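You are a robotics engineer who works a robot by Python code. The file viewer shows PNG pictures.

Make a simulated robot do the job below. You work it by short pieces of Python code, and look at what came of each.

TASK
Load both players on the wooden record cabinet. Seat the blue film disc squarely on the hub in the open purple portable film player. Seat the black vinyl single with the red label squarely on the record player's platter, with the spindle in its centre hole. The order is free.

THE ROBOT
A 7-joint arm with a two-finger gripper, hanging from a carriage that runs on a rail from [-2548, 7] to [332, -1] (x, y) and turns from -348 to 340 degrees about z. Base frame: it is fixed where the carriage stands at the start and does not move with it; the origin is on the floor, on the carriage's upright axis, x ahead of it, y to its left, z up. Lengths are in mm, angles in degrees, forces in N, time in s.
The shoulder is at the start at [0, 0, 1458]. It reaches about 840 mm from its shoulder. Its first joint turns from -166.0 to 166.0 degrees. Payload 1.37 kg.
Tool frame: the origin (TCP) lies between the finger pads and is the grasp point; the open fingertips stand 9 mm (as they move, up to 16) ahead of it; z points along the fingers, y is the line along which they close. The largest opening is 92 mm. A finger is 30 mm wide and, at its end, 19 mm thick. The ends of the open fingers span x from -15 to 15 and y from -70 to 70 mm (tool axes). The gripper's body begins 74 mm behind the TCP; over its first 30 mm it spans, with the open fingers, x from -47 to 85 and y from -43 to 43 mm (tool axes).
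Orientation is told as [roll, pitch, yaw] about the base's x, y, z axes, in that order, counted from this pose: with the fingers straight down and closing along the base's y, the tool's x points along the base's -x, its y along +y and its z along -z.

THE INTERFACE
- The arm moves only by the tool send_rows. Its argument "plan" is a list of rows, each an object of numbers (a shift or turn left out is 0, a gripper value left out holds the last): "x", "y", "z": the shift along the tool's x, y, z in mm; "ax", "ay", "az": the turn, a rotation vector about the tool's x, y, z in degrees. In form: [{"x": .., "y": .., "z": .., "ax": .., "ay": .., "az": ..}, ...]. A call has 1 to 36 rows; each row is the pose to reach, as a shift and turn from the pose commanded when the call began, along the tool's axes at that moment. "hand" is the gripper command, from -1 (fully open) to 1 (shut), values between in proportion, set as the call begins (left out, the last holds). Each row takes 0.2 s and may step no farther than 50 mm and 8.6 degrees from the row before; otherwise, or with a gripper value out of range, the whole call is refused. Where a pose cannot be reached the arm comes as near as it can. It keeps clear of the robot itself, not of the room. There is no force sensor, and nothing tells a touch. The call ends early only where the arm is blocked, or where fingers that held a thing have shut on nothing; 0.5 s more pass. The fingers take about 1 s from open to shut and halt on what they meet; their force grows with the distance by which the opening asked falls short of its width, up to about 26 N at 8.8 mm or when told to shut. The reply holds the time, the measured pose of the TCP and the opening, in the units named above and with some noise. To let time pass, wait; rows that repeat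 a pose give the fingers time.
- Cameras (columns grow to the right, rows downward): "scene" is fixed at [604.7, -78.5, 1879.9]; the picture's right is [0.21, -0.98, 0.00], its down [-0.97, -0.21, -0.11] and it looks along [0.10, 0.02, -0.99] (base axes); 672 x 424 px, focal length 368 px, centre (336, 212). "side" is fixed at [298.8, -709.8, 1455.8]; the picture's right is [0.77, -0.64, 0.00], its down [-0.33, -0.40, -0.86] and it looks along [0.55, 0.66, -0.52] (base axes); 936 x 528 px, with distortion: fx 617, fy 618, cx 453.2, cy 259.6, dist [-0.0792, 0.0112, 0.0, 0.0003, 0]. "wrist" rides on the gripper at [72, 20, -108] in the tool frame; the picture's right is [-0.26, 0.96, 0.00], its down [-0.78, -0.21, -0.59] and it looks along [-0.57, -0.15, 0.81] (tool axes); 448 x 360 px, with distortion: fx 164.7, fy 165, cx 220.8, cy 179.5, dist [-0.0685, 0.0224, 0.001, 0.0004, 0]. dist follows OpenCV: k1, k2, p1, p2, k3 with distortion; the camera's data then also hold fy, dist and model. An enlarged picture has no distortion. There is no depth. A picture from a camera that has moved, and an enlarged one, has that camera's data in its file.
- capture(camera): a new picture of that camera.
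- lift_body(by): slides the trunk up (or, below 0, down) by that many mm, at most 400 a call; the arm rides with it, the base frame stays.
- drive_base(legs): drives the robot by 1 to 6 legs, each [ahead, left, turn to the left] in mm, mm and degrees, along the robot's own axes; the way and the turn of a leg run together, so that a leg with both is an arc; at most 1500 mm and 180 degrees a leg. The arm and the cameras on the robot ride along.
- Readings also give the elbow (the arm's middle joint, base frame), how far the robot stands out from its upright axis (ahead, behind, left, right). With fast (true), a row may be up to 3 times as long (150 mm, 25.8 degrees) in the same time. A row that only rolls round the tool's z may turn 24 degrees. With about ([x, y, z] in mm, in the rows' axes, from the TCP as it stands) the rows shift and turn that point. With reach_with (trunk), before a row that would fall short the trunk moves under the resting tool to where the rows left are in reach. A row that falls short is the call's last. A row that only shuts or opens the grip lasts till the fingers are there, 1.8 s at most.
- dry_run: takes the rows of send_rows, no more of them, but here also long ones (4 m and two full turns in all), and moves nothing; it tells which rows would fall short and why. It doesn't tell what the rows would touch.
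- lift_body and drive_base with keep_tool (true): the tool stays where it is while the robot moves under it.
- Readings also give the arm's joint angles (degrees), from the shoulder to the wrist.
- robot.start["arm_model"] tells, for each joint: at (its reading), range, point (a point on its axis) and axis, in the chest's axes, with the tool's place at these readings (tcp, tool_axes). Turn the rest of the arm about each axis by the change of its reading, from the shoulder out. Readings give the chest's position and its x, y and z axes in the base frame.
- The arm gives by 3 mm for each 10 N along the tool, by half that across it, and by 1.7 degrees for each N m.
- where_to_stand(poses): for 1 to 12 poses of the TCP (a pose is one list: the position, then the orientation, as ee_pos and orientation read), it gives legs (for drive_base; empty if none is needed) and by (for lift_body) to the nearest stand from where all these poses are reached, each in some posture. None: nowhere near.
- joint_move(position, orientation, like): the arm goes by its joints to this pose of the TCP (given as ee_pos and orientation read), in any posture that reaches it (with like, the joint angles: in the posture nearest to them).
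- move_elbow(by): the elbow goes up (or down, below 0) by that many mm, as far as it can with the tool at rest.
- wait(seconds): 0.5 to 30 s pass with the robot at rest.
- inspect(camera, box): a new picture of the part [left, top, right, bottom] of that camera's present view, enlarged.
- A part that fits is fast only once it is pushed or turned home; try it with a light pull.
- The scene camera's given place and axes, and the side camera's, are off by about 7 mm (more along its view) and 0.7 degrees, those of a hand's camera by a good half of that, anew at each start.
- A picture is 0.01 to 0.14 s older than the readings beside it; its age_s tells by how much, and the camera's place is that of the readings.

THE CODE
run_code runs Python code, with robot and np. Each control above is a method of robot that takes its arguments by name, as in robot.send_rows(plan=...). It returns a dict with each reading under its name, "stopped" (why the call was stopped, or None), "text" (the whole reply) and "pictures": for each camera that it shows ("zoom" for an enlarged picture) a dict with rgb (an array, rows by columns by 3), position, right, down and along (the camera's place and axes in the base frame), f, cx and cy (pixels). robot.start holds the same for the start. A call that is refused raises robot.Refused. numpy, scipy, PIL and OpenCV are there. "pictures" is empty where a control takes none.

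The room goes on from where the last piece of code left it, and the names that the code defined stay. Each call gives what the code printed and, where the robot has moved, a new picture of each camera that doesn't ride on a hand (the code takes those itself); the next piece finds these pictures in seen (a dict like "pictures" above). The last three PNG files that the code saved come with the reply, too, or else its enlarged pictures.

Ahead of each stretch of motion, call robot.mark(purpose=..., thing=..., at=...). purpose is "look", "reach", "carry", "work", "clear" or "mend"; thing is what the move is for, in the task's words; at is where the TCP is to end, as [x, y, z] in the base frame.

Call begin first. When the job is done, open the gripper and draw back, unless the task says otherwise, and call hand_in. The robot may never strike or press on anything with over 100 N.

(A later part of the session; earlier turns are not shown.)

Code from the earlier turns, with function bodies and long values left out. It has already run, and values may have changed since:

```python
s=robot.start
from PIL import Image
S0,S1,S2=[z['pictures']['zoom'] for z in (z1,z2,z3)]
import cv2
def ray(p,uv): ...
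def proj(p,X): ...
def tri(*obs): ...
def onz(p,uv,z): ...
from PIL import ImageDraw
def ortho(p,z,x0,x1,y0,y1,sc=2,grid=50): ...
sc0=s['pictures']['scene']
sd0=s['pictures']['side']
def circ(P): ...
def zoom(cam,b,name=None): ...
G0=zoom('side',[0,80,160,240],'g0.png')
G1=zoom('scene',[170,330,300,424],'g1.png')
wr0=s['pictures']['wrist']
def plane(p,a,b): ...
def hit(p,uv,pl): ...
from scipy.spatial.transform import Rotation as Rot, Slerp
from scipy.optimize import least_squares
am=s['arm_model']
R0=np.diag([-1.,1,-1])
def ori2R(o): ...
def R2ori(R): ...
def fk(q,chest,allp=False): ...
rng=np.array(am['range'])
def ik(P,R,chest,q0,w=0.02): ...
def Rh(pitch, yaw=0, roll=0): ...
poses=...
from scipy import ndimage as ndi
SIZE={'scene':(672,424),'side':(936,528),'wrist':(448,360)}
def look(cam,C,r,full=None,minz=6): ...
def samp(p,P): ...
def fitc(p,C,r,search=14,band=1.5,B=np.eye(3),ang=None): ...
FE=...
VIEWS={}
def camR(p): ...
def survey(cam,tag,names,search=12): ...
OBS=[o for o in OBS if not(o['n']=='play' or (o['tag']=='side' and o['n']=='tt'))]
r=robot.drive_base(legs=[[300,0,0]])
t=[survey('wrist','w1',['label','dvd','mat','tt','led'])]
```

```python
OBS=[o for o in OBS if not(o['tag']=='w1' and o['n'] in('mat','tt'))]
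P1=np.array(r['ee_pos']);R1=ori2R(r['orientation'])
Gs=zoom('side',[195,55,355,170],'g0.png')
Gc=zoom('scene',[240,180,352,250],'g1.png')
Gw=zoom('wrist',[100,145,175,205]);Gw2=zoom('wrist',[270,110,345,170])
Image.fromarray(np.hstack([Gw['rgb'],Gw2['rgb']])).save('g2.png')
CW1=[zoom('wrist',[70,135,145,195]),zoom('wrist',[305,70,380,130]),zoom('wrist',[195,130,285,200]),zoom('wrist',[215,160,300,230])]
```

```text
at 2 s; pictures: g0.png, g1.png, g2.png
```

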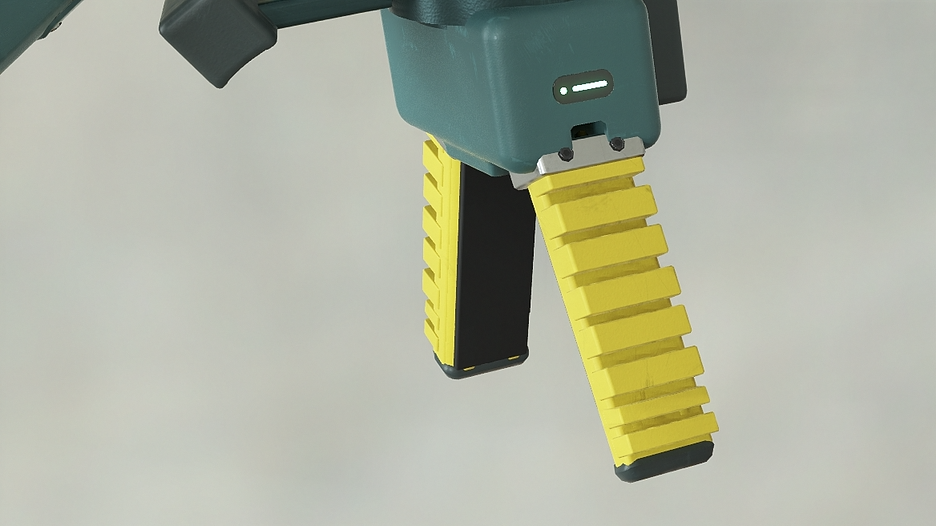

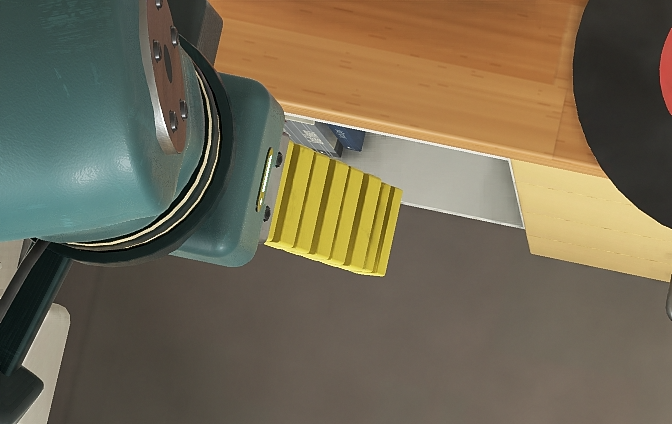

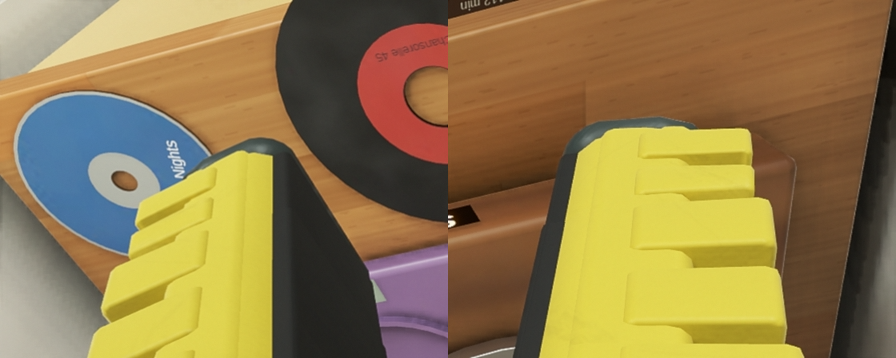

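```python
def rect(p,O,U,V,u0,u1,v0,v1,sc=5,grid=10):
    us=np.arange(u0,u1,1/sc);vs=np.arange(v1,v0,-1/sc);A,Bv=np.meshgrid(us,vs)
    im=Image.fromarray(samp(p,np.array(O)+A[...,None]*np.array(U)+Bv[...,None]*np.array(V)).astype(np.uint8));d=ImageDraw.Draw(im,'RGBA')
    if grid:
        for u in range(int(np.ceil(u0/grid))*grid,int(u1),grid):
            d.line([((u-u0)*sc,0),((u-u0)*sc,im.height)],fill=(0,255,255,70));d.text(((u-u0)*sc+2,2),str(u),fill=(255,0,0))
        for v in range(int(np.ceil(v0/grid))*grid,int(v1),grid):
            d.line([(0,(v1-v)*sc),(im.width,(v1-v)*sc)],fill=(0,255,255,70));d.text((2,(v1-v)*sc),str(v),fill=(255,0,0))
    return im
Gw3=zoom('wrist',[90,115,355,290])
a=rect(Gw3,P1+15*R1[:,0],R1[:,2],R1[:,1],-90,30,-80,80);b=rect(Gs,P1+15*R1[:,0],R1[:,2],R1[:,1],-90,30,-80,80)
Image.fromarray(np.hstack([a,b])).save('g0.png')
for n,u,v in [('screw a',(566,154),(267,213)),('screw b',(617,144),(279,160)),('tip a',(634,455),(385,276)),('tip b',(719,430),(402,190))]:
    X,e=tri((Gs,u),(Gc,v));print(n,(R1.T@(X-P1)).round(1),e)
```

```text
screw a [ 10.8 -41.9 -86.2] [1.0, 1.0]
screw b [ -5.3 -41.8 -86.2] [0.8, 0.8]
tip a [ 16.6 -72.   -4.7] [0.4, 0.4]
tip b [-12.3 -71.2  -5.2] [0.3, 0.3]
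at 2 s; pictures: g0.png
```

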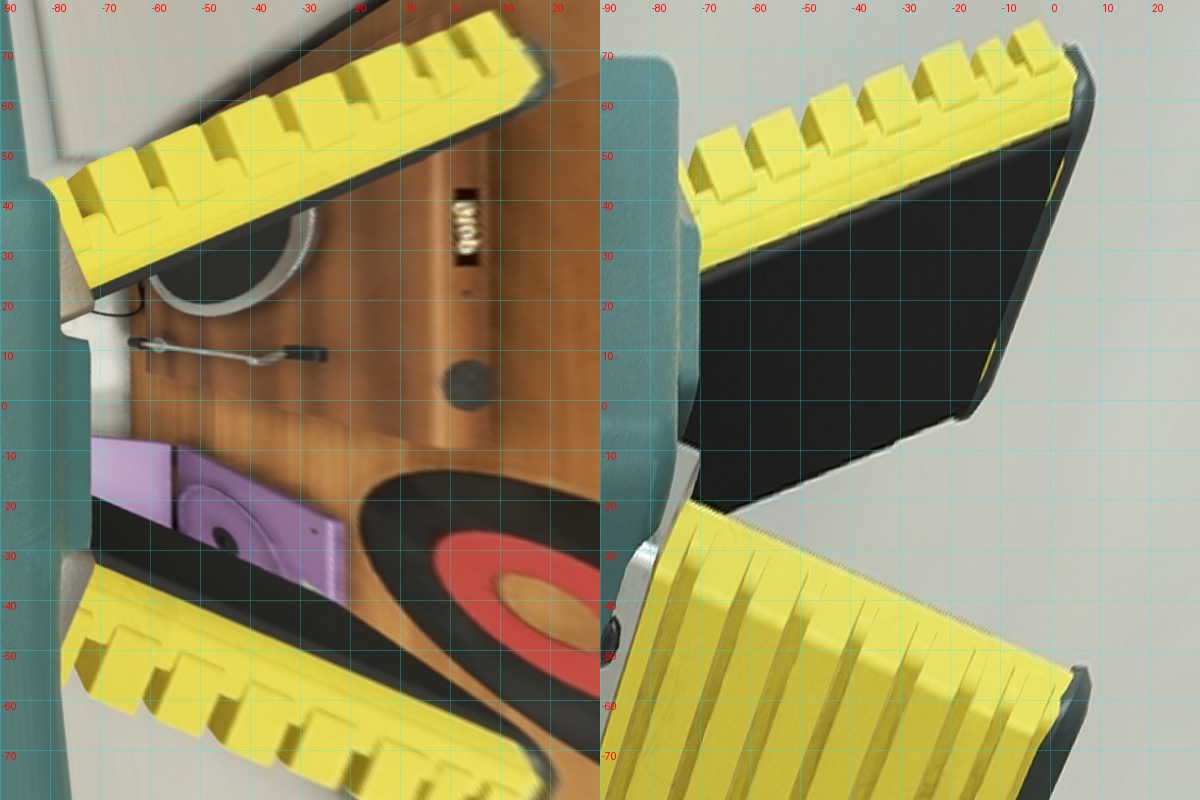

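```python
r=robot.lift_body(by=-370);print(r['text']);LAST=r
CP=np.array(r['ee_pos']);CR=ori2R(r['orientation'])
def rows_to(wps,step=25,astep=6,ease=True,smooth=0,P0=None,Rr=None):
    P0=CP if P0 is None else P0;Rr=CR if Rr is None else Rr
    Ps=[P0]+[np.array(w[0],float) for w in wps];Rs=[Rr]+[w[1] for w in wps];L=[0]
    for i in range(1,len(Ps)):
        st=wps[i-1][2] if len(wps[i-1])>2 else step
        L.append(L[-1]+max(np.linalg.norm(Ps[i]-Ps[i-1])/st,np.degrees(Rot.from_matrix(Rs[i]@Rs[i-1].T).magnitude())/astep,1e-3))
    L=np.array(L);n=max(1,int(np.ceil(L[-1]*(1.25 if ease else 1)-1e-6)))
    u=np.arange(1,n+1)/n
    if ease: u=u-0.25*np.sin(2*np.pi*u)/(2*np.pi)
    u=np.clip(u*L[-1],0,L[-1]);sl=Slerp(L,Rot.from_matrix(Rs));Ps=np.array(Ps);rows=[];path=[]
    for t in u:
        h=min(smooth,t,L[-1]-t);ts=np.clip(np.linspace(t-h,t+h,9),0,L[-1])
        P=np.array([np.interp(ts,L,Ps[:,k]).mean() for k in range(3)]);R=sl(ts).mean().as_matrix()
        d=Rr.T@(P-P0);a=Rot.from_matrix(Rr.T@R).as_rotvec(degrees=True);path.append((P,R))
        rows.append(dict(zip(['x','y','z','ax','ay','az'],[float(v) for v in np.r_[d,a]])))
    return rows,path
LOG=[]
def go(wps,hand=None,hold=0,**k):
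    global CP,CR,LAST
    rows,path=rows_to(wps,**k);rows+= [rows[-1]]*hold
    r=robot.send_rows(plan=rows,**({} if hand is None else {'hand':float(hand)}));LAST=r
    CP,CR=path[-1];LOG.append((CP,CR,r['ee_pos'],r['orientation'],r['joint angles']))
    print(len(rows),'rows t',r['t'],'pos',r['ee_pos'],'err',(np.array(r['ee_pos'])-CP).round(1),Rot.from_matrix(ori2R(r['orientation'])@CR.T).as_rotvec(degrees=True).round(2),'w',r['width'],'q',r['joint angles'],'chest',r['chest position'],'stopped',r['stopped'])
    if r['stopped']: print(r['text']);raise RuntimeError('stopped')
    return r
rows,path=rows_to([((665,-126,806),Rh(0))],step=30,astep=7)
print(len(rows),robot.dry_run(plan=rows)['text'])
def simq(path):
    q=np.array(LAST['joint angles']);ch=np.array(LAST['chest position'])
    for P,R in path:
        q,e=ik(P,R,ch,q);print(P.round(),q.round(),round(e,1))
simq(path[1::2])
Image.fromarray(robot.capture(camera='wrist')['pictures']['wrist']['rgb']).resize((896,720)).save('w.png')
```

```text
t: 7.9
ee_pos: [656.2, 66.0, 782.9]
orientation: [0.1, 0.1, 0.0]
width: 91.4
joint angles: [-19.9, -27.5, 90.2, 52.8, 0.0, -115.5, 19.9]
elbow: [373.4, 28.0, 913.4]
trunk travel left (down, up): [-127.0, 533.0]
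robot x, y, heading: [298.0, 1.9, -0.2]
stands out: [407.0, 146.0, 168.0, 116.0]
chest position: [296.2, 0.7, 1090.1]
chest axes: [[1.0, 0.0, 0.0], [0.0, 1.0, 0.0], [0.0, 0.0, 1.0]]
22 every row is in reach
[657.  53. 785.] [ -16.  -35.   92.   60.    3. -111.   22.] 0.0
[657.  38. 786.] [ -11.  -42.   92.   69.    7. -106.   24.] 0.0
[658.  21. 788.] [ -5. -49.  91.  78.  12. -99.  26.] 0.0
[659.   2. 791.] [  2. -56.  88.  86.  18. -90.  27.] 0.0
[660. -19. 793.] [  9. -62.  84.  93.  25. -81.  27.] 0.0
[661. -41. 796.] [ 17. -65.  79.  98.  34. -71.  25.] 0.0
[662. -62. 798.] [ 24. -66.  74. 101.  44. -62.  23.] 0.0
[663. -81. 801.] [ 30. -66.  70. 101.  54. -55.  21.] 0.0
[664. -98. 803.] [ 34. -65.  66. 101.  63. -49.  18.] 0.0
[ 664. -113.  804.] [ 36. -63.  62. 101.  71. -43.  16.] 0.0
[ 665. -126.  806.] [ 38. -61.  59. 101.  80. -39.  13.] 0.0
at 8 s; pictures: scene, side, w.png
```

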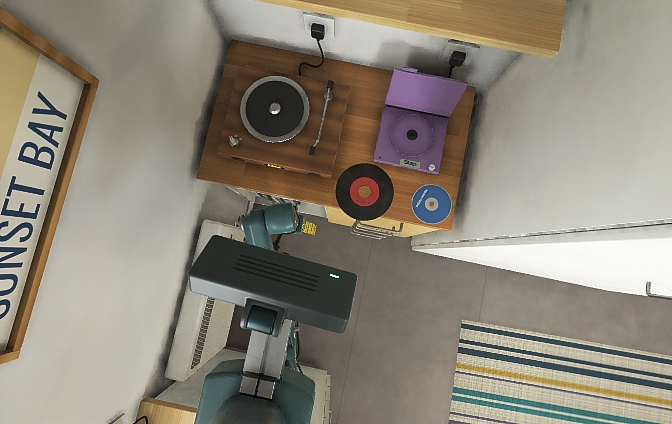

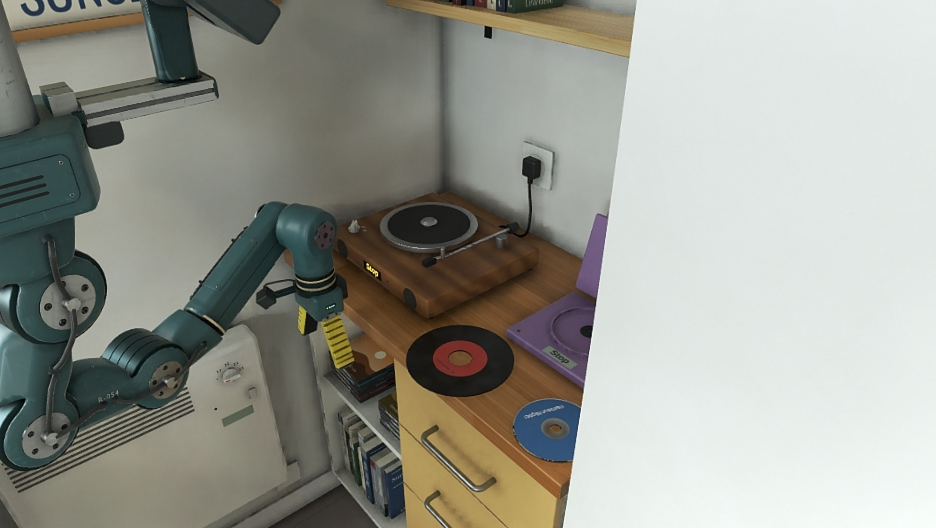

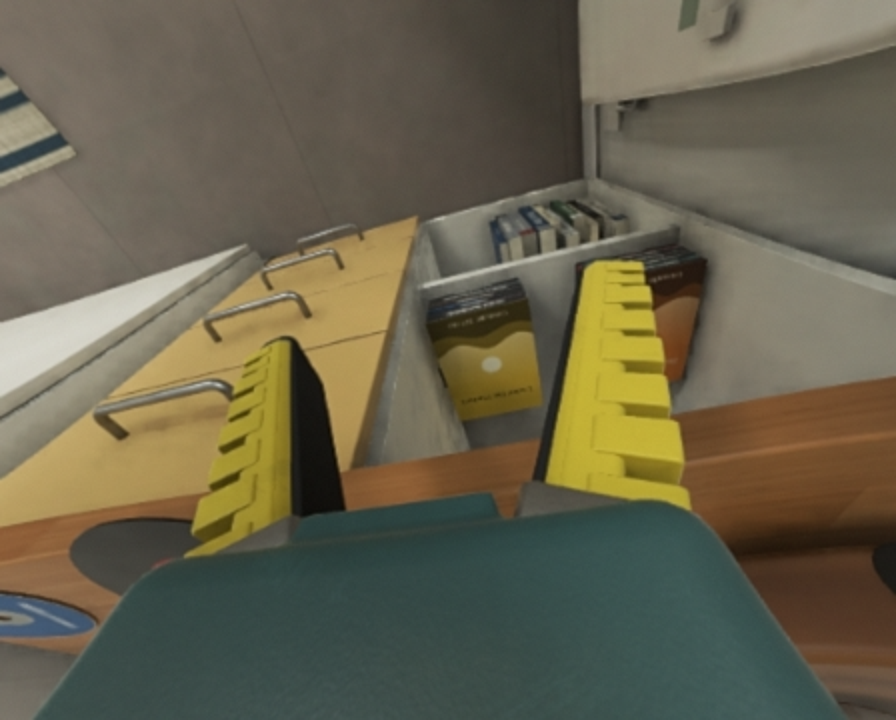

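```python
P2=CP.copy();R2=CR.copy()
Gs2=zoom('side',[250,278,410,372]);Gc2=zoom('scene',[245,190,357,260])
r=go([((665,-126,804),Rh(0))],hand=0.1,step=30,astep=7)
P3=np.array(r['ee_pos']);R3=ori2R(r['orientation'])
Image.fromarray(robot.capture(camera='wrist')['pictures']['wrist']['rgb']).resize((896,720)).save('w.png')
Gs3=look('side',P3+[-10,0,0],100);Gc3=look('scene',P3,100)
Image.fromarray(Gs3['rgb']).save('g0.png');Image.fromarray(Gc3['rgb']).save('g1.png')
```

```text
22 rows t 12.6 pos [664.1, -127.4, 803.4] err [-0.9 -1.4 -0.6] [-0.1 -0.1  0. ] w 42.0 q [38.3, -61.1, 58.5, 100.1, 80.8, -39.0, 11.6] chest [296.2, 0.7, 1090.2] stopped None
at 13 s; pictures: scene, side, w.png, g0.png, g1.png
```

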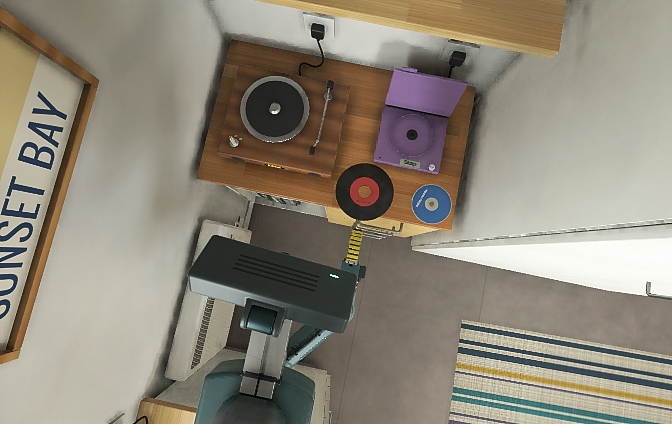

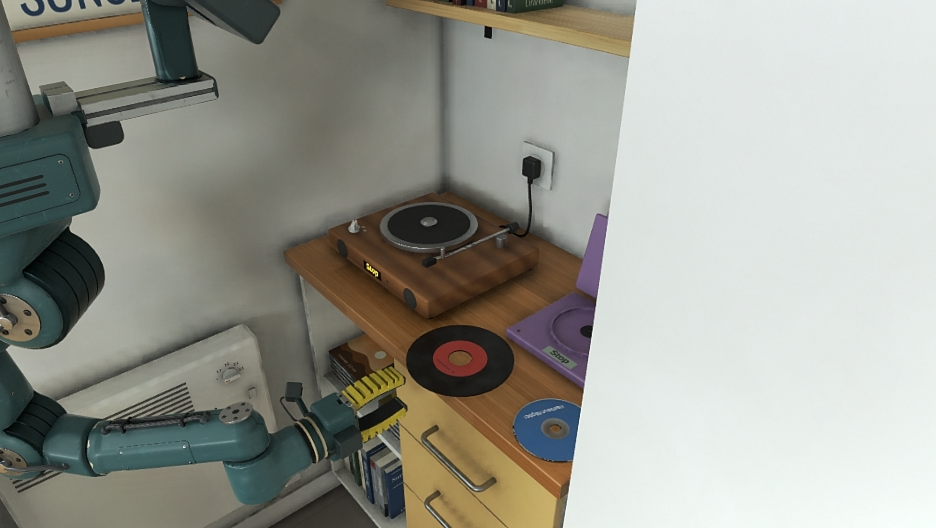

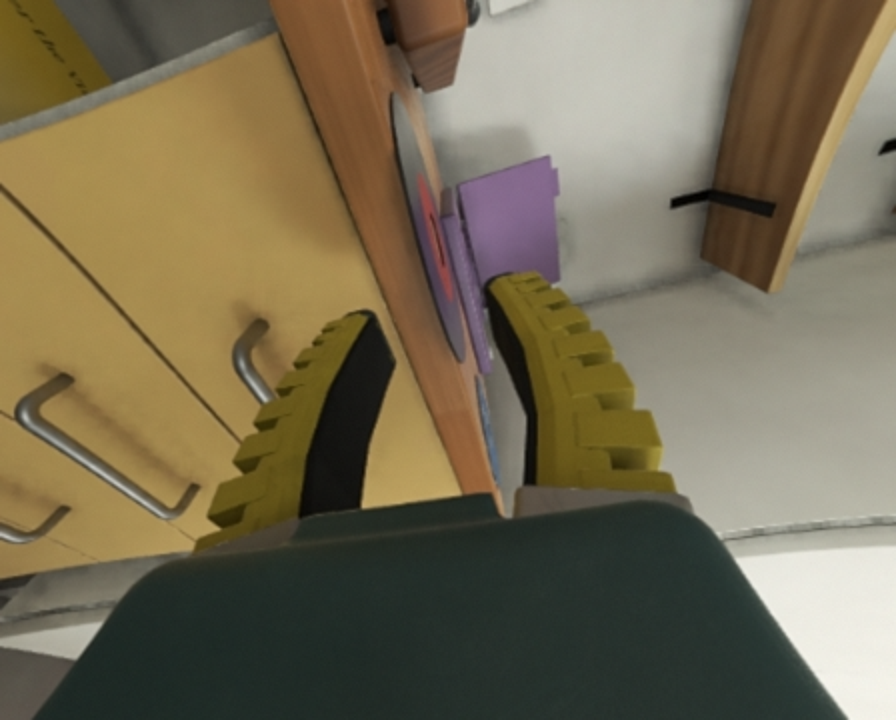

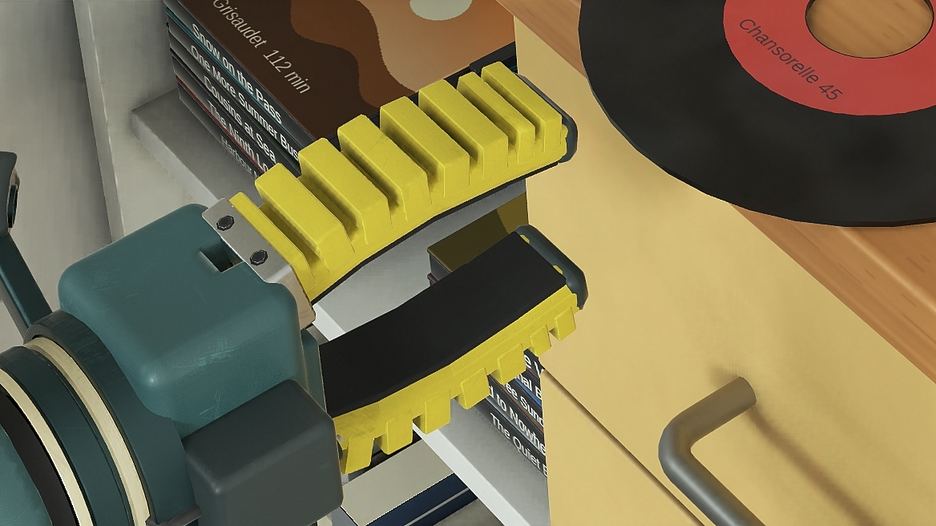

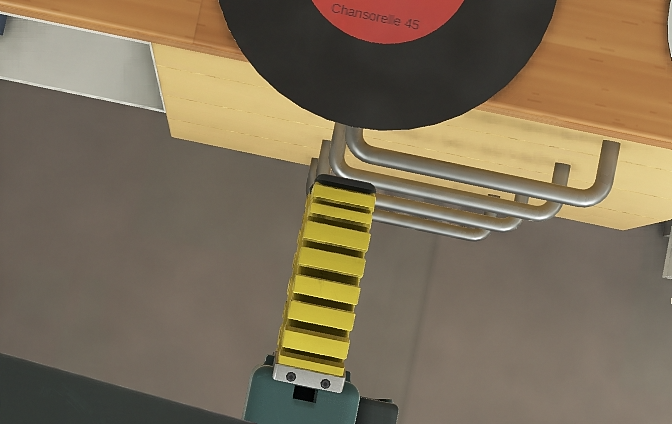

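```python
W3=zoom('wrist',[170,115,280,203]);W3b=zoom('wrist',[175,75,250,135]);W3c=zoom('wrist',[150,135,225,195]);W3d=zoom('wrist',[225,120,300,180])
VIEWS['w3']=dict(cam='wrist',pos=W3['position'],R=camR(W3))
Image.fromarray(np.vstack([np.hstack([W3['rgb'][:356,:446],W3b['rgb'][:356,:446]]),np.hstack([W3c['rgb'][:356,:446],W3d['rgb'][:356,:446]])])).save('g0.png')
Image.fromarray(Gs2['rgb']).save('g1.png');Image.fromarray(Gc2['rgb']).save('g2.png')
for P,R,p in [(P1,R1,Gw),(P3,R3,W3),(np.array(s['ee_pos']),ori2R(s['orientation']),wr0)]:
    print(R.T@(p['position']-P),(R.T@camR(p)).round(4).ravel())
```

```text
[  73.28890772   17.98876899 -108.14101995] [-0.2625 -0.779  -0.5694  0.9649 -0.2108 -0.1565  0.0019 -0.5905  0.807 ]
[  71.96533284   20.11217874 -106.86506041] [-2.615e-01 -7.816e-01 -5.663e-01  9.652e-01 -2.116e-01 -1.537e-01
  3.000e-04 -5.868e-01  8.097e-01]
[  73.28995492   21.08981146 -108.7356076 ] [-0.2627 -0.7777 -0.5711  0.9649 -0.2111 -0.1564  0.0011 -0.5921  0.8058]
at 13 s; pictures: g0.png, g1.png, g2.png
```

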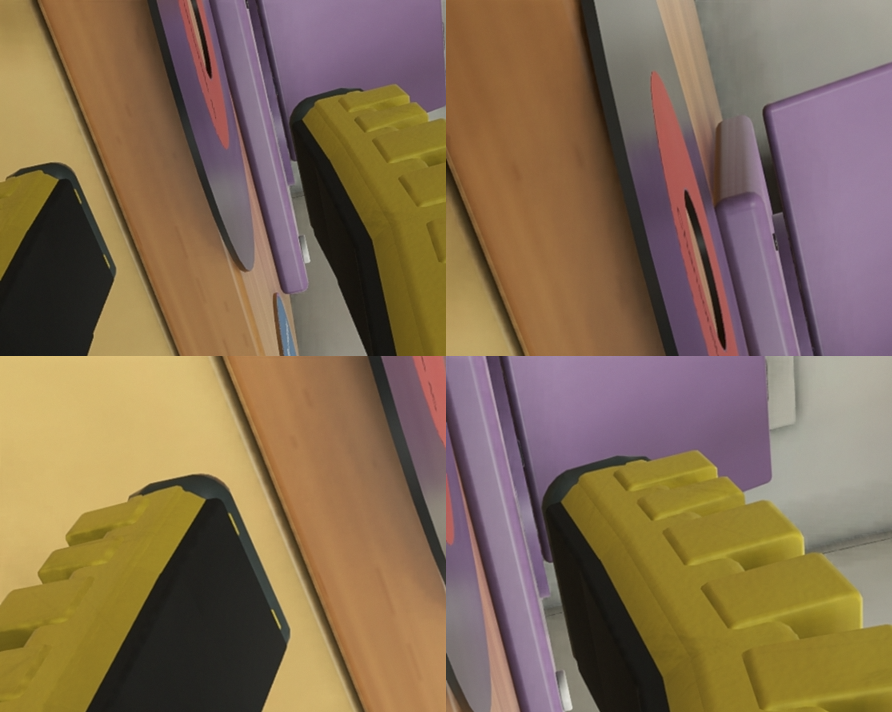

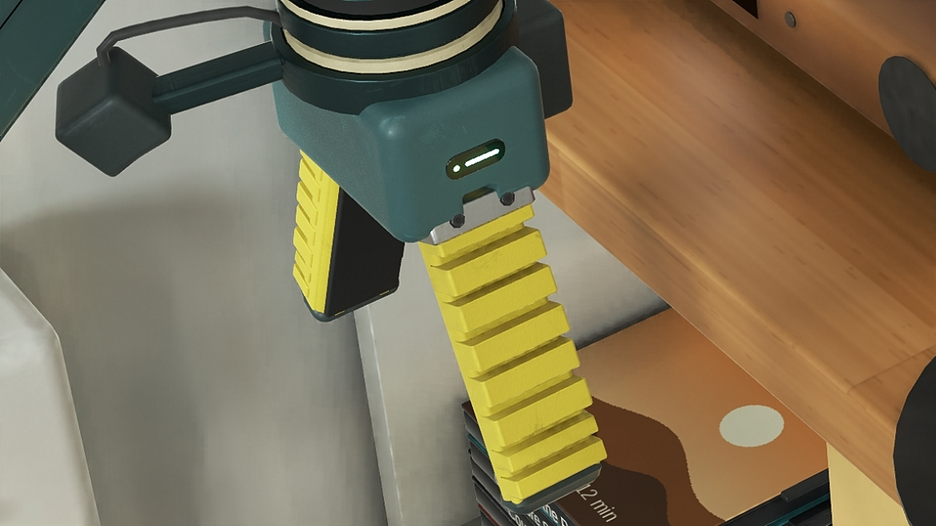

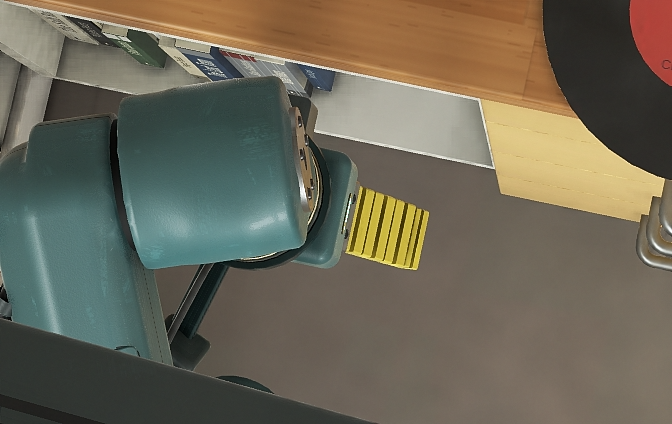

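```python
POSE={'w0':(np.array(s['ee_pos']),ori2R(s['orientation'])),'w1':(P1,R1),'w2':(P2,R2),'w3':(P3,R3)}
WP=np.array([72,20,-108.]);WR=Rot.from_matrix([R.T@camR(p) for P,R,p in [(P1,R1,Gw),(P3,R3,W3),(0,ori2R(s['orientation']),wr0)]]).mean().as_matrix()
def cd(p,uv): return camR(p).T@ray(p,uv)[1]
GO=[]
def ag(cam,tag,p,n,sx,sy,uv,sig=0.4): GO.append(dict(cam=cam,tag=tag,n=n,sg=np.array([sx,sy,1]),d=cd(p,uv),sig=sig))
for cam,tag,p,sy,a,b in [('side','w0',G0,-1,(290,211),(348,199)),('scene','w0',G1,-1,(387,250),(395,205)),('side','w1',Gs,-1,(566,154),(617,144)),('scene','w1',Gc,-1,(267,213),(279,160)),('side','w2',Gs2,-1,(457,220),(507,198)),('scene','w2',Gc2,-1,(346,234),(353,198)),('side','w3',Gs3,1,(225,222),(259,257)),('scene','w3',Gc3,1,(291,376),(325,384))]:
    ag(cam,tag,p,'screw',1,sy,a);ag(cam,tag,p,'screw',-1,sy,b)
for cam,tag,p,n,sy,a,b in [('side','w1',Gs,'rib',-1,(634,455),(719,430)),('scene','w1',Gc,'rib',-1,(385,276),(402,190)),('side','w2',Gs2,'rib',-1,(521,501),(607,458)),('scene','w2',Gc2,'rib',-1,(416,269),(429,211)),('side','w3',Gs3,'rib3',1,(502,61),(563,115)),('scene','w3',Gc3,'rib3',1,(314,182),(375,196)),('side','w3',Gs3,'pad3',-1,(517,232),(566,278)),('wrist','w3',W3c,'pad3',-1,(218,144),(285,289))]:
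    ag(cam,tag,p,n,1,sy,a,.6);ag(cam,tag,p,n,-1,sy,b,.6)
ag('wrist','w1',Gw,'rib',1,-1,(136,207),.6);ag('wrist','w1',Gw2,'rib',1,1,(303,129),.6)
ag('wrist','w3',W3d,'rib3',1,1,(263,95),.6);ag('wrist','w3',W3c,'rib3',1,-1,(71,159),.6)
OBS.append(dict(cam='wrist',tag='w3',n='label',d=cd(W3b,(260,269)),ar=None))
GP={'screw':[8,42,-86],'rib':[15,71,-5],'rib3':[15,40,10],'pad3':[14,21,12]}
def BA(verbose=True):
    global CAL,SOL
    wn=sorted({o['n'] for o in OBS});gn=list(GP);tags=list(POSE)
    x0=np.r_[np.zeros(18+6*len(tags)),np.ravel([np.r_[FE[n][0],FE[n][1]] for n in wn]),np.ravel([GP[n] for n in gn])]
    def un(x):
        rv=lambda v:Rot.from_rotvec(np.radians(v)).as_matrix()
        cal={'scene':(sc0['position']+x[0:3],rv(x[3:6])@camR(sc0)),'side':(sd0['position']+x[6:9],rv(x[9:12])@camR(sd0)),'wrist':(WP+x[12:15],rv(x[15:18])@WR)}
        po={t:(POSE[t][0]+x[18+6*i:21+6*i],rv(x[21+6*i:24+6*i])@POSE[t][1]) for i,t in enumerate(tags)};k=18+6*len(tags)
        W={n:x[k+4*i:k+4*i+4] for i,n in enumerate(wn)};k+=4*len(wn)
        return cal,po,W,{n:x[k+3*i:k+3*i+3] for i,n in enumerate(gn)}
    def f(x,pr=False):
        cal,po,W,G=un(x);res=[x[:18]/np.array([6,6,8,.5,.5,.5,6,6,6,.5,.5,.5,4,4,4,.35,.35,.35]),x[18:18+6*len(tags)]/np.tile([.6,.6,.6,.1,.1,.1],len(tags))]
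        for o in OBS+GO:
            c,R=cal[o['cam']]
            if o['cam']=='wrist': P,Q=po[o['tag']];c,R=P+Q@c,Q@R
            X=po[o['tag']][0]+po[o['tag']][1]@(G[o['n']]*o['sg']) if 'sg' in o else W[o['n']][:3]
            v=R.T@(X-c);L=np.linalg.norm(v);e=v-o['d']*L;res.append(e/o.get('sig',0.35))
            if o.get('ar') and W[o['n']][3]>18: res.append([(o['ar']*L-W[o['n']][3])/0.2])
            if pr and np.linalg.norm(e)>0.8: print(o['cam'],o['tag'],o['n'],e.round(1))
        return np.concatenate(res)
    r=least_squares(f,x0,loss='soft_l1',f_scale=2);CAL,po,W,G=un(r.x);SOL=(po,W,G)
    sd=np.sqrt(np.diag(np.linalg.pinv(r.jac.T@r.jac)))
    if verbose:
        f(r.x,True);print(r.x[:18].reshape(3,6).round(2),'cost',r.cost);k=18+6*len(tags)
        for i,n in enumerate(wn): print(n,W[n].round(1),sd[k+4*i:k+4*i+3].round(1))
        print({n:v.round(1) for n,v in G.items()});print({t:v[0].round(1) for t,v in po.items()})
np.set_printoptions(suppress=True)
BA()
def fix(p,cam,pose=None):
    c,R=CAL[cam]
    if cam=='wrist':
        P,Q=pose if pose is not None else (np.array(LAST['ee_pos']),ori2R(LAST['orientation']));c,R=P+Q@c,Q@R
    q=dict(p);q.update(position=c,right=R[:,0],down=R[:,1],along=R[:,2]);return q
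zt=SOL[1]['label'][2]
print('edge',[onz(fix(S0,'scene'),u,zt-4).round(1) for u in [(0,244),(95,262),(260,294),(400,322),(533,349)]])
print('rim',circ([onz(fix(S0,'scene'),u,zt) for u in [(87,200),(312,200),(200,89),(200,311)]]))
ortho(fix(Gc3,'scene'),zt-4,670,760,-220,-30,sc=6,grid=10).save('o.png')
```

```text
Traceback (most recent call last):
  File "code16", line 42, in <module>
    BA()
    ~~^^
  File "code16", line 35, in BA
    r=least_squares(f,x0,loss='soft_l1',f_scale=2);CAL,po,W,G=un(r.x);SOL=(po,W,G)
ValueError: could not broadcast input array from shape (205,) into shape (204,)
at 13 s; pictures: none, as the robot has not moved
```

```python
def BA(verbose=True):
    global CAL,SOL
    wn=sorted({o['n'] for o in OBS});gn=list(GP);tags=list(POSE)
    x0=np.r_[np.zeros(18+6*len(tags)),np.ravel([np.r_[FE[n][0],FE[n][1]] for n in wn]),np.ravel([GP[n] for n in gn])]
    def un(x):
        rv=lambda v:Rot.from_rotvec(np.radians(v)).as_matrix()
        cal={'scene':(sc0['position']+x[0:3],rv(x[3:6])@camR(sc0)),'side':(sd0['position']+x[6:9],rv(x[9:12])@camR(sd0)),'wrist':(WP+x[12:15],rv(x[15:18])@WR)}
        po={t:(POSE[t][0]+x[18+6*i:21+6*i],rv(x[21+6*i:24+6*i])@POSE[t][1]) for i,t in enumerate(tags)};k=18+6*len(tags)
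        W={n:x[k+4*i:k+4*i+4] for i,n in enumerate(wn)};k+=4*len(wn)
        return cal,po,W,{n:x[k+3*i:k+3*i+3] for i,n in enumerate(gn)}
    def f(x,pr=False):
        cal,po,W,G=un(x);res=[x[:18]/np.array([6,6,8,.5,.5,.5,6,6,6,.5,.5,.5,4,4,4,.35,.35,.35]),x[18:18+6*len(tags)]/np.tile([.6,.6,.6,.1,.1,.1],len(tags))]
        for o in OBS+GO:
            c,R=cal[o['cam']]
            if o['cam']=='wrist': P,Q=po[o['tag']];c,R=P+Q@c,Q@R
            X=po[o['tag']][0]+po[o['tag']][1]@(G[o['n']]*o['sg']) if 'sg' in o else W[o['n']][:3]
            v=R.T@(X-c);L=np.linalg.norm(v);e=v-o['d']*L;res.append(e/o.get('sig',0.35))
            if o.get('ar') and FE[o['n']][1]>18: res.append([(o['ar']*L-W[o['n']][3])/0.2])
            if pr and np.linalg.norm(e)>0.8: print(o['cam'],o['tag'],o['n'],e.round(1))
        res.append([(W[n][3]-FE[n][1])/5 for n in wn])
        return np.concatenate(res)
    r=least_squares(f,x0);r=least_squares(f,r.x,loss='soft_l1',f_scale=2);CAL,po,W,G=un(r.x);SOL=(po,W,G)
    sd=np.sqrt(np.diag(np.linalg.pinv(r.jac.T@r.jac)))
    if verbose:
        f(r.x,True);print(r.x[:18].reshape(3,6).round(2),'cost',r.cost);k=18+6*len(tags)
        for i,n in enumerate(wn): print(n,W[n].round(1),sd[k+4*i:k+4*i+3].round(1))
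        print({n:v.round(1) for n,v in G.items()});print({t:v[0].round(1) for t,v in po.items()})
np.set_printoptions(suppress=True)
BA()
def fix(p,cam,pose=None):
    c,R=CAL[cam]
    if cam=='wrist':
        P,Q=pose if pose is not None else (np.array(LAST['ee_pos']),ori2R(LAST['orientation']));c,R=P+Q@c,Q@R
    q=dict(p);q.update(position=c,right=R[:,0],down=R[:,1],along=R[:,2]);return q
zt=SOL[1]['label'][2]
print('edge',[onz(fix(S0,'scene'),u,zt-4).round(1) for u in [(0,244),(95,262),(260,294),(400,322),(533,349)]])
print('rim',circ([onz(fix(S0,'scene'),u,zt) for u in [(87,200),(312,200),(200,89),(200,311)]]))
ortho(fix(Gc3,'scene'),zt-4,670,760,-220,-30,sc=6,grid=10).save('o.png')
W3e=zoom('wrist',[90,115,355,290]);Pq,Rq=SOL[0]['w3']
rect(fix(W3e,'wrist',(Pq,Rq)),Pq+15*Rq[:,0],Rq[:,2],Rq[:,1],-90,30,-70,70,sc=6).save('g0.png')
```

```text
scene w3 rib3 [ 0.8  0.6 -0.1]
wrist w1 rib [ 0.  -0.9  0. ]
[[-3.44  0.47  5.   -0.04 -0.23 -0.69]
 [ 3.62  0.44 -2.95  0.07  0.39 -0.03]
 [-8.71 -0.08  8.17  0.22  0.22 -0.09]] cost 23.911125223039612
dvd [ 800.1 -328.8  801.2   19.9] [0.9 0.8 1. ]
label [ 796.2 -126.3  801.    44. ] [0.7 0.6 0.8]
led [ 903.  -151.3  817.2    3. ] [0.8 0.7 0.9]
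mat [971.  177.9 861.7  84.7] [1.1 1.  1.5]
tt [ 601.3  -78.  1884.9   16.6] [ 428.1  168.3 1172.8]
{'screw': array([  8.3,  41. , -82.1]), 'rib': array([14.5, 71.3, -1.2]), 'rib3': array([14.7, 40.7,  9.4]), 'pad3': array([12. , 21.5,  8.8])}
{'w0': array([ 360.5,   65.5, 1152.4]), 'w1': array([ 655.7,   65.4, 1151.8]), 'w2': array([656.1,  65.8, 783.7]), 'w3': array([ 665.2, -127.4,  802.5])}
edge [array([731. ,  17.7, 797. ]), array([732.2, -57.2, 797. ]), array([ 733.7, -186.9,  797. ]), array([ 734.3, -296.5,  797. ]), array([ 734.6, -400.4,  797. ])]
rim (array([ 796.3, -126.5]), np.float64(87.1), 0.06)
at 13 s; pictures: o.png, g0.png
```

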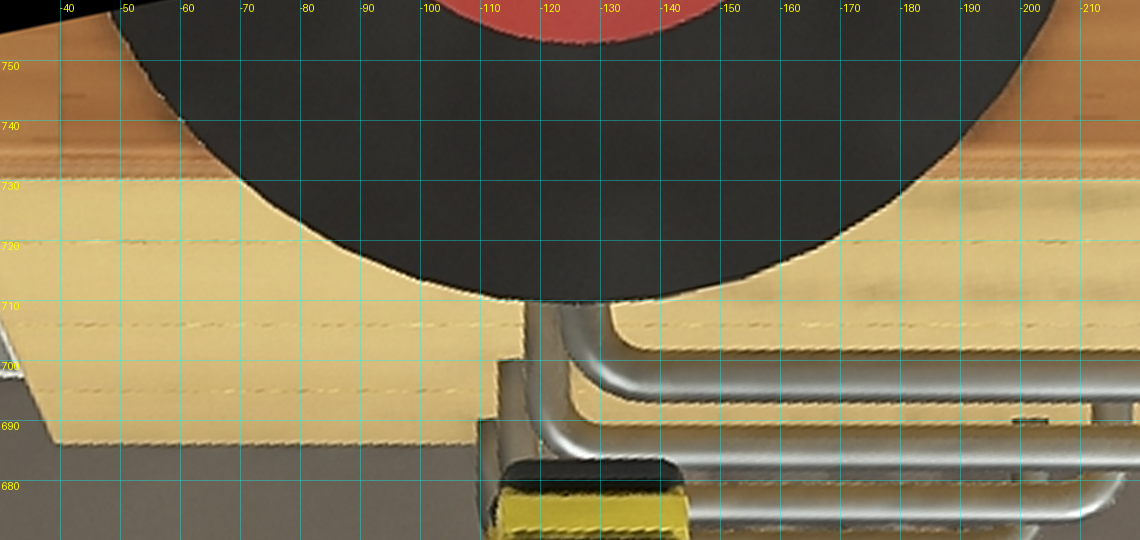

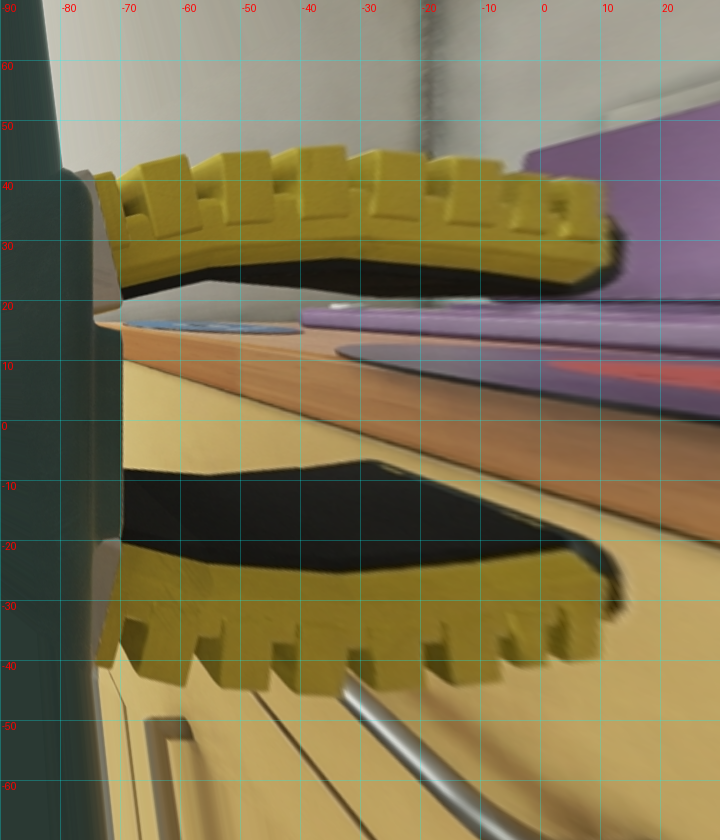

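```python
CP=np.array([665.0,-127.3,802.9])
robot.mark(purpose='reach',thing='black vinyl single',at=[716,-126.5,801])
go([((716,-126.5,801),Rh(0))],hand=0.55,step=14)
go([(CP,CR)],hand=1,ease=False)
def pose(): return np.array(LAST['ee_pos']),ori2R(LAST['orientation'])
def prof(name='g0.png',P=None):
    p=fix(zoom('wrist',[90,100,355,290]),'wrist');Pq,Rq=pose()
    im=rect(p,Pq+15*Rq[:,0],Rq[:,2],Rq[:,1],-80,50,-55,55,sc=7);im.save(name);return p
prof()
a=look('side',CP+[20,0,0],110);Image.fromarray(a['rgb']).save('g1.png')
b=fix(look('scene',CP+[50,0,0],120),'scene');Image.fromarray(b['rgb']).save('g2.png')
print(fitc(b,[796,-126,801],44),fitc(fix(a,'side'),[796,-126,801],44))
```

```text
5 rows t 14.1 pos [715.9, -127.2, 802.5] err [-0.1 -0.7  1.5] [-0.1 -0.1  0. ] w 21.3 q [28.9, -54.0, 62.1, 90.4, 75.1, -30.1, 16.9] chest [296.1, 0.7, 1090.2] stopped None
1 rows t 14.8 pos [715.7, -127.2, 802.3] err [-0.3 -0.7  1.3] [-0.1 -0.1  0. ] w 0.0 q [28.9, -54.0, 62.1, 90.5, 75.2, -30.1, 16.9] chest [296.2, 0.7, 1090.2] stopped None
(array([ 797.09585216, -126.38640759,  801.        ]), np.float64(43.89693539800416), 0.0663227209312609) (array([ 797.33910212, -125.87313912,  801.        ]), np.float64(43.768513023111446), 0.07071049344736124)
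at 15 s; pictures: scene, side, g0.png, g1.png, g2.png
```

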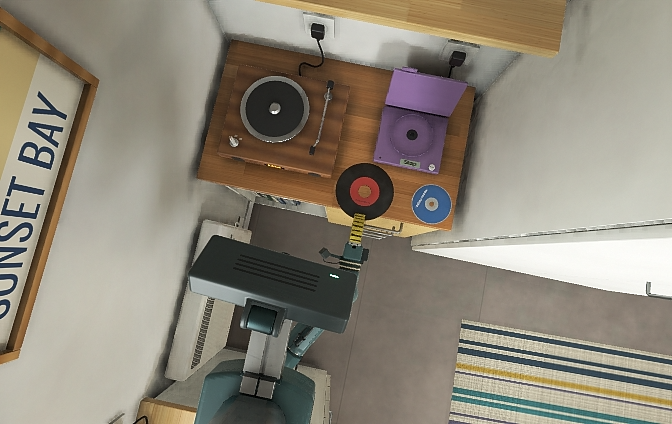

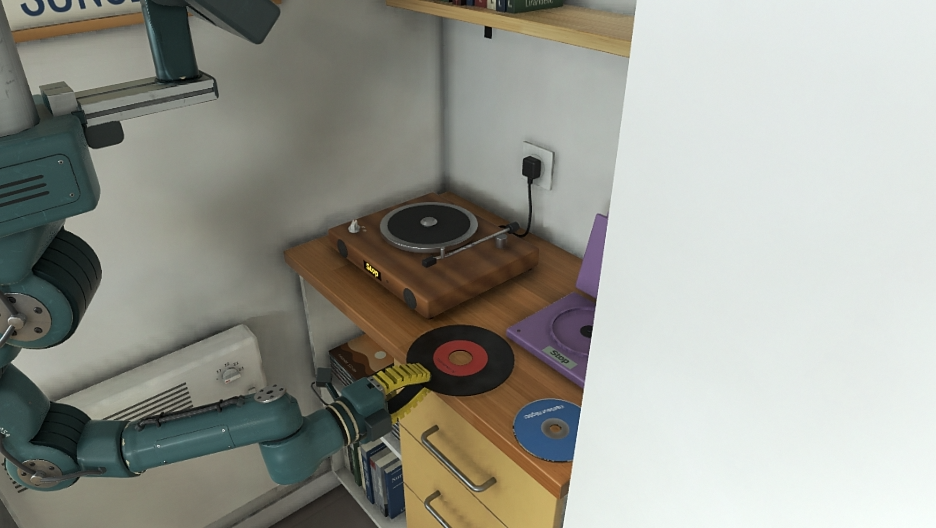

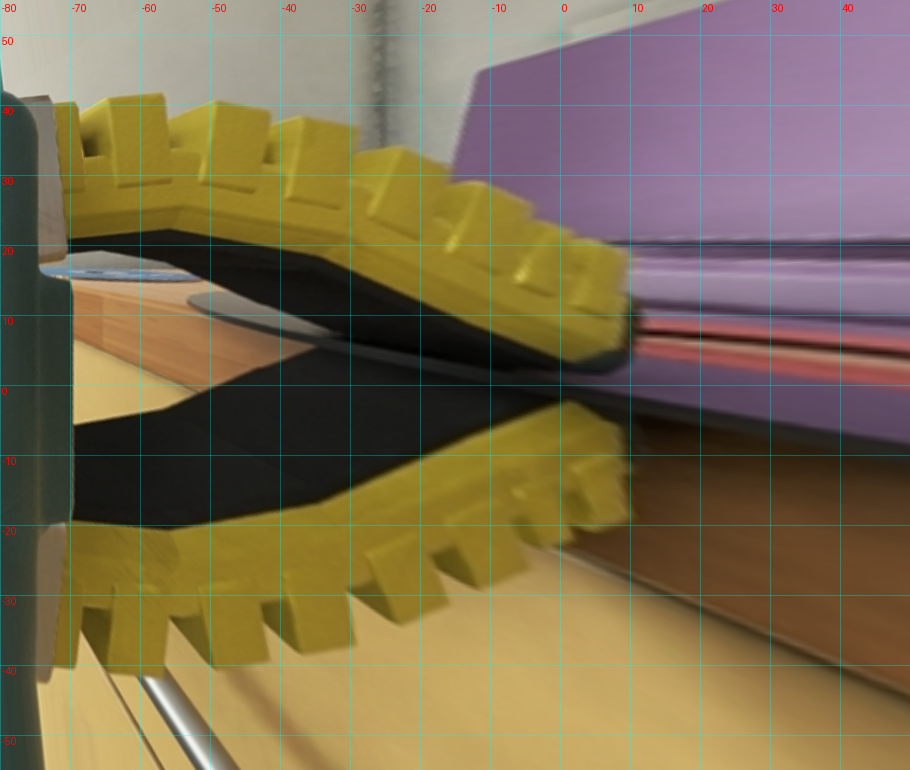

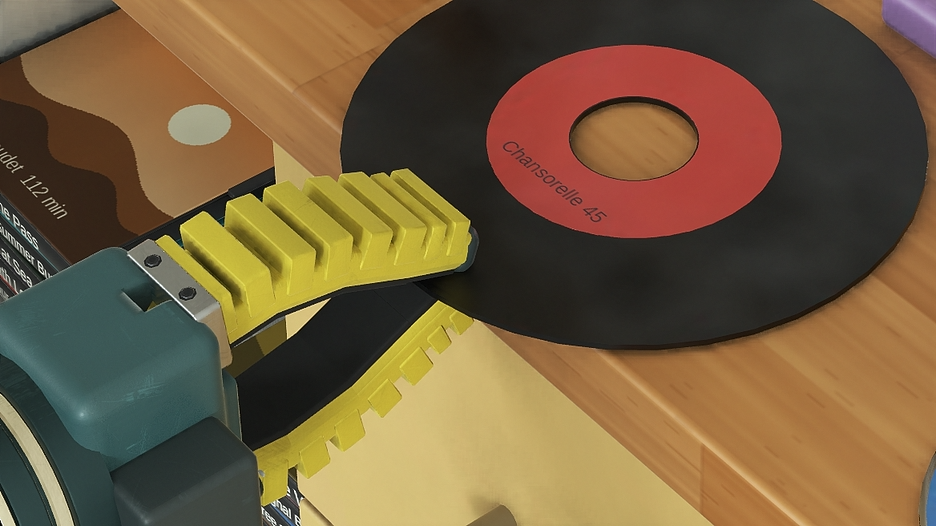

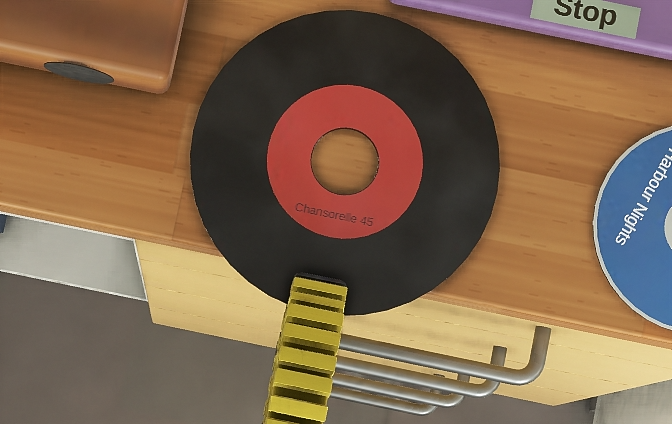

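```python
CP=CP+[-0.2,-0.7,1.2]
robot.mark(purpose='carry',thing='black vinyl single',at=[891,178,887])
go([((716,-127,850),Rh(0))],step=12)
def disc3d(C,r,rout=None,B=np.eye(3),search=14,save=True,ang=None,angs=None):
    a=fix(look('side',C,(rout or r)+25),'side');b=fix(look('scene',C,(rout or r)+25),'scene');C=np.array(C,float)
    for it in range(2):
        ca,ra,ea=fitc(a,C,r,search,B=B,ang=angs);cb,rb,eb=fitc(b,C,r,search,B=B,ang=ang)
        C,e=tri((a,proj(a,ca)[0]),(b,proj(b,cb)[0]));search=4
    print('disc',C,e,round(ra,1),round(rb,1),round(ea,2),round(eb,2))
    if save: Image.fromarray(a['rgb']).save('g1.png');Image.fromarray(b['rgb']).save('g2.png')
    return C,a,b
C,a,b=disc3d(CP+[81,0,-8],44,88,search=25);Pq,Rq=pose();print('in tool',Rq.T@(C-Pq))
prof();
```

```text
5 rows t 16.2 pos [717.4, -125.2, 849.6] err [ 1.4  1.8 -0.4] [-0.1  0.   0. ] w 0.0 q [26.2, -60.9, 71.9, 92.4, 65.0, -29.3, 27.9] chest [296.2, 0.7, 1090.2] stopped None
disc [ 795.8 -124.5  836.8] [2.5, 2.5] 45.5 43.4 0.74 0.48
in tool [  0.72233914 -12.79875877  78.4       ]
at 16 s; pictures: scene, side, g1.png, g2.png, g0.png
```

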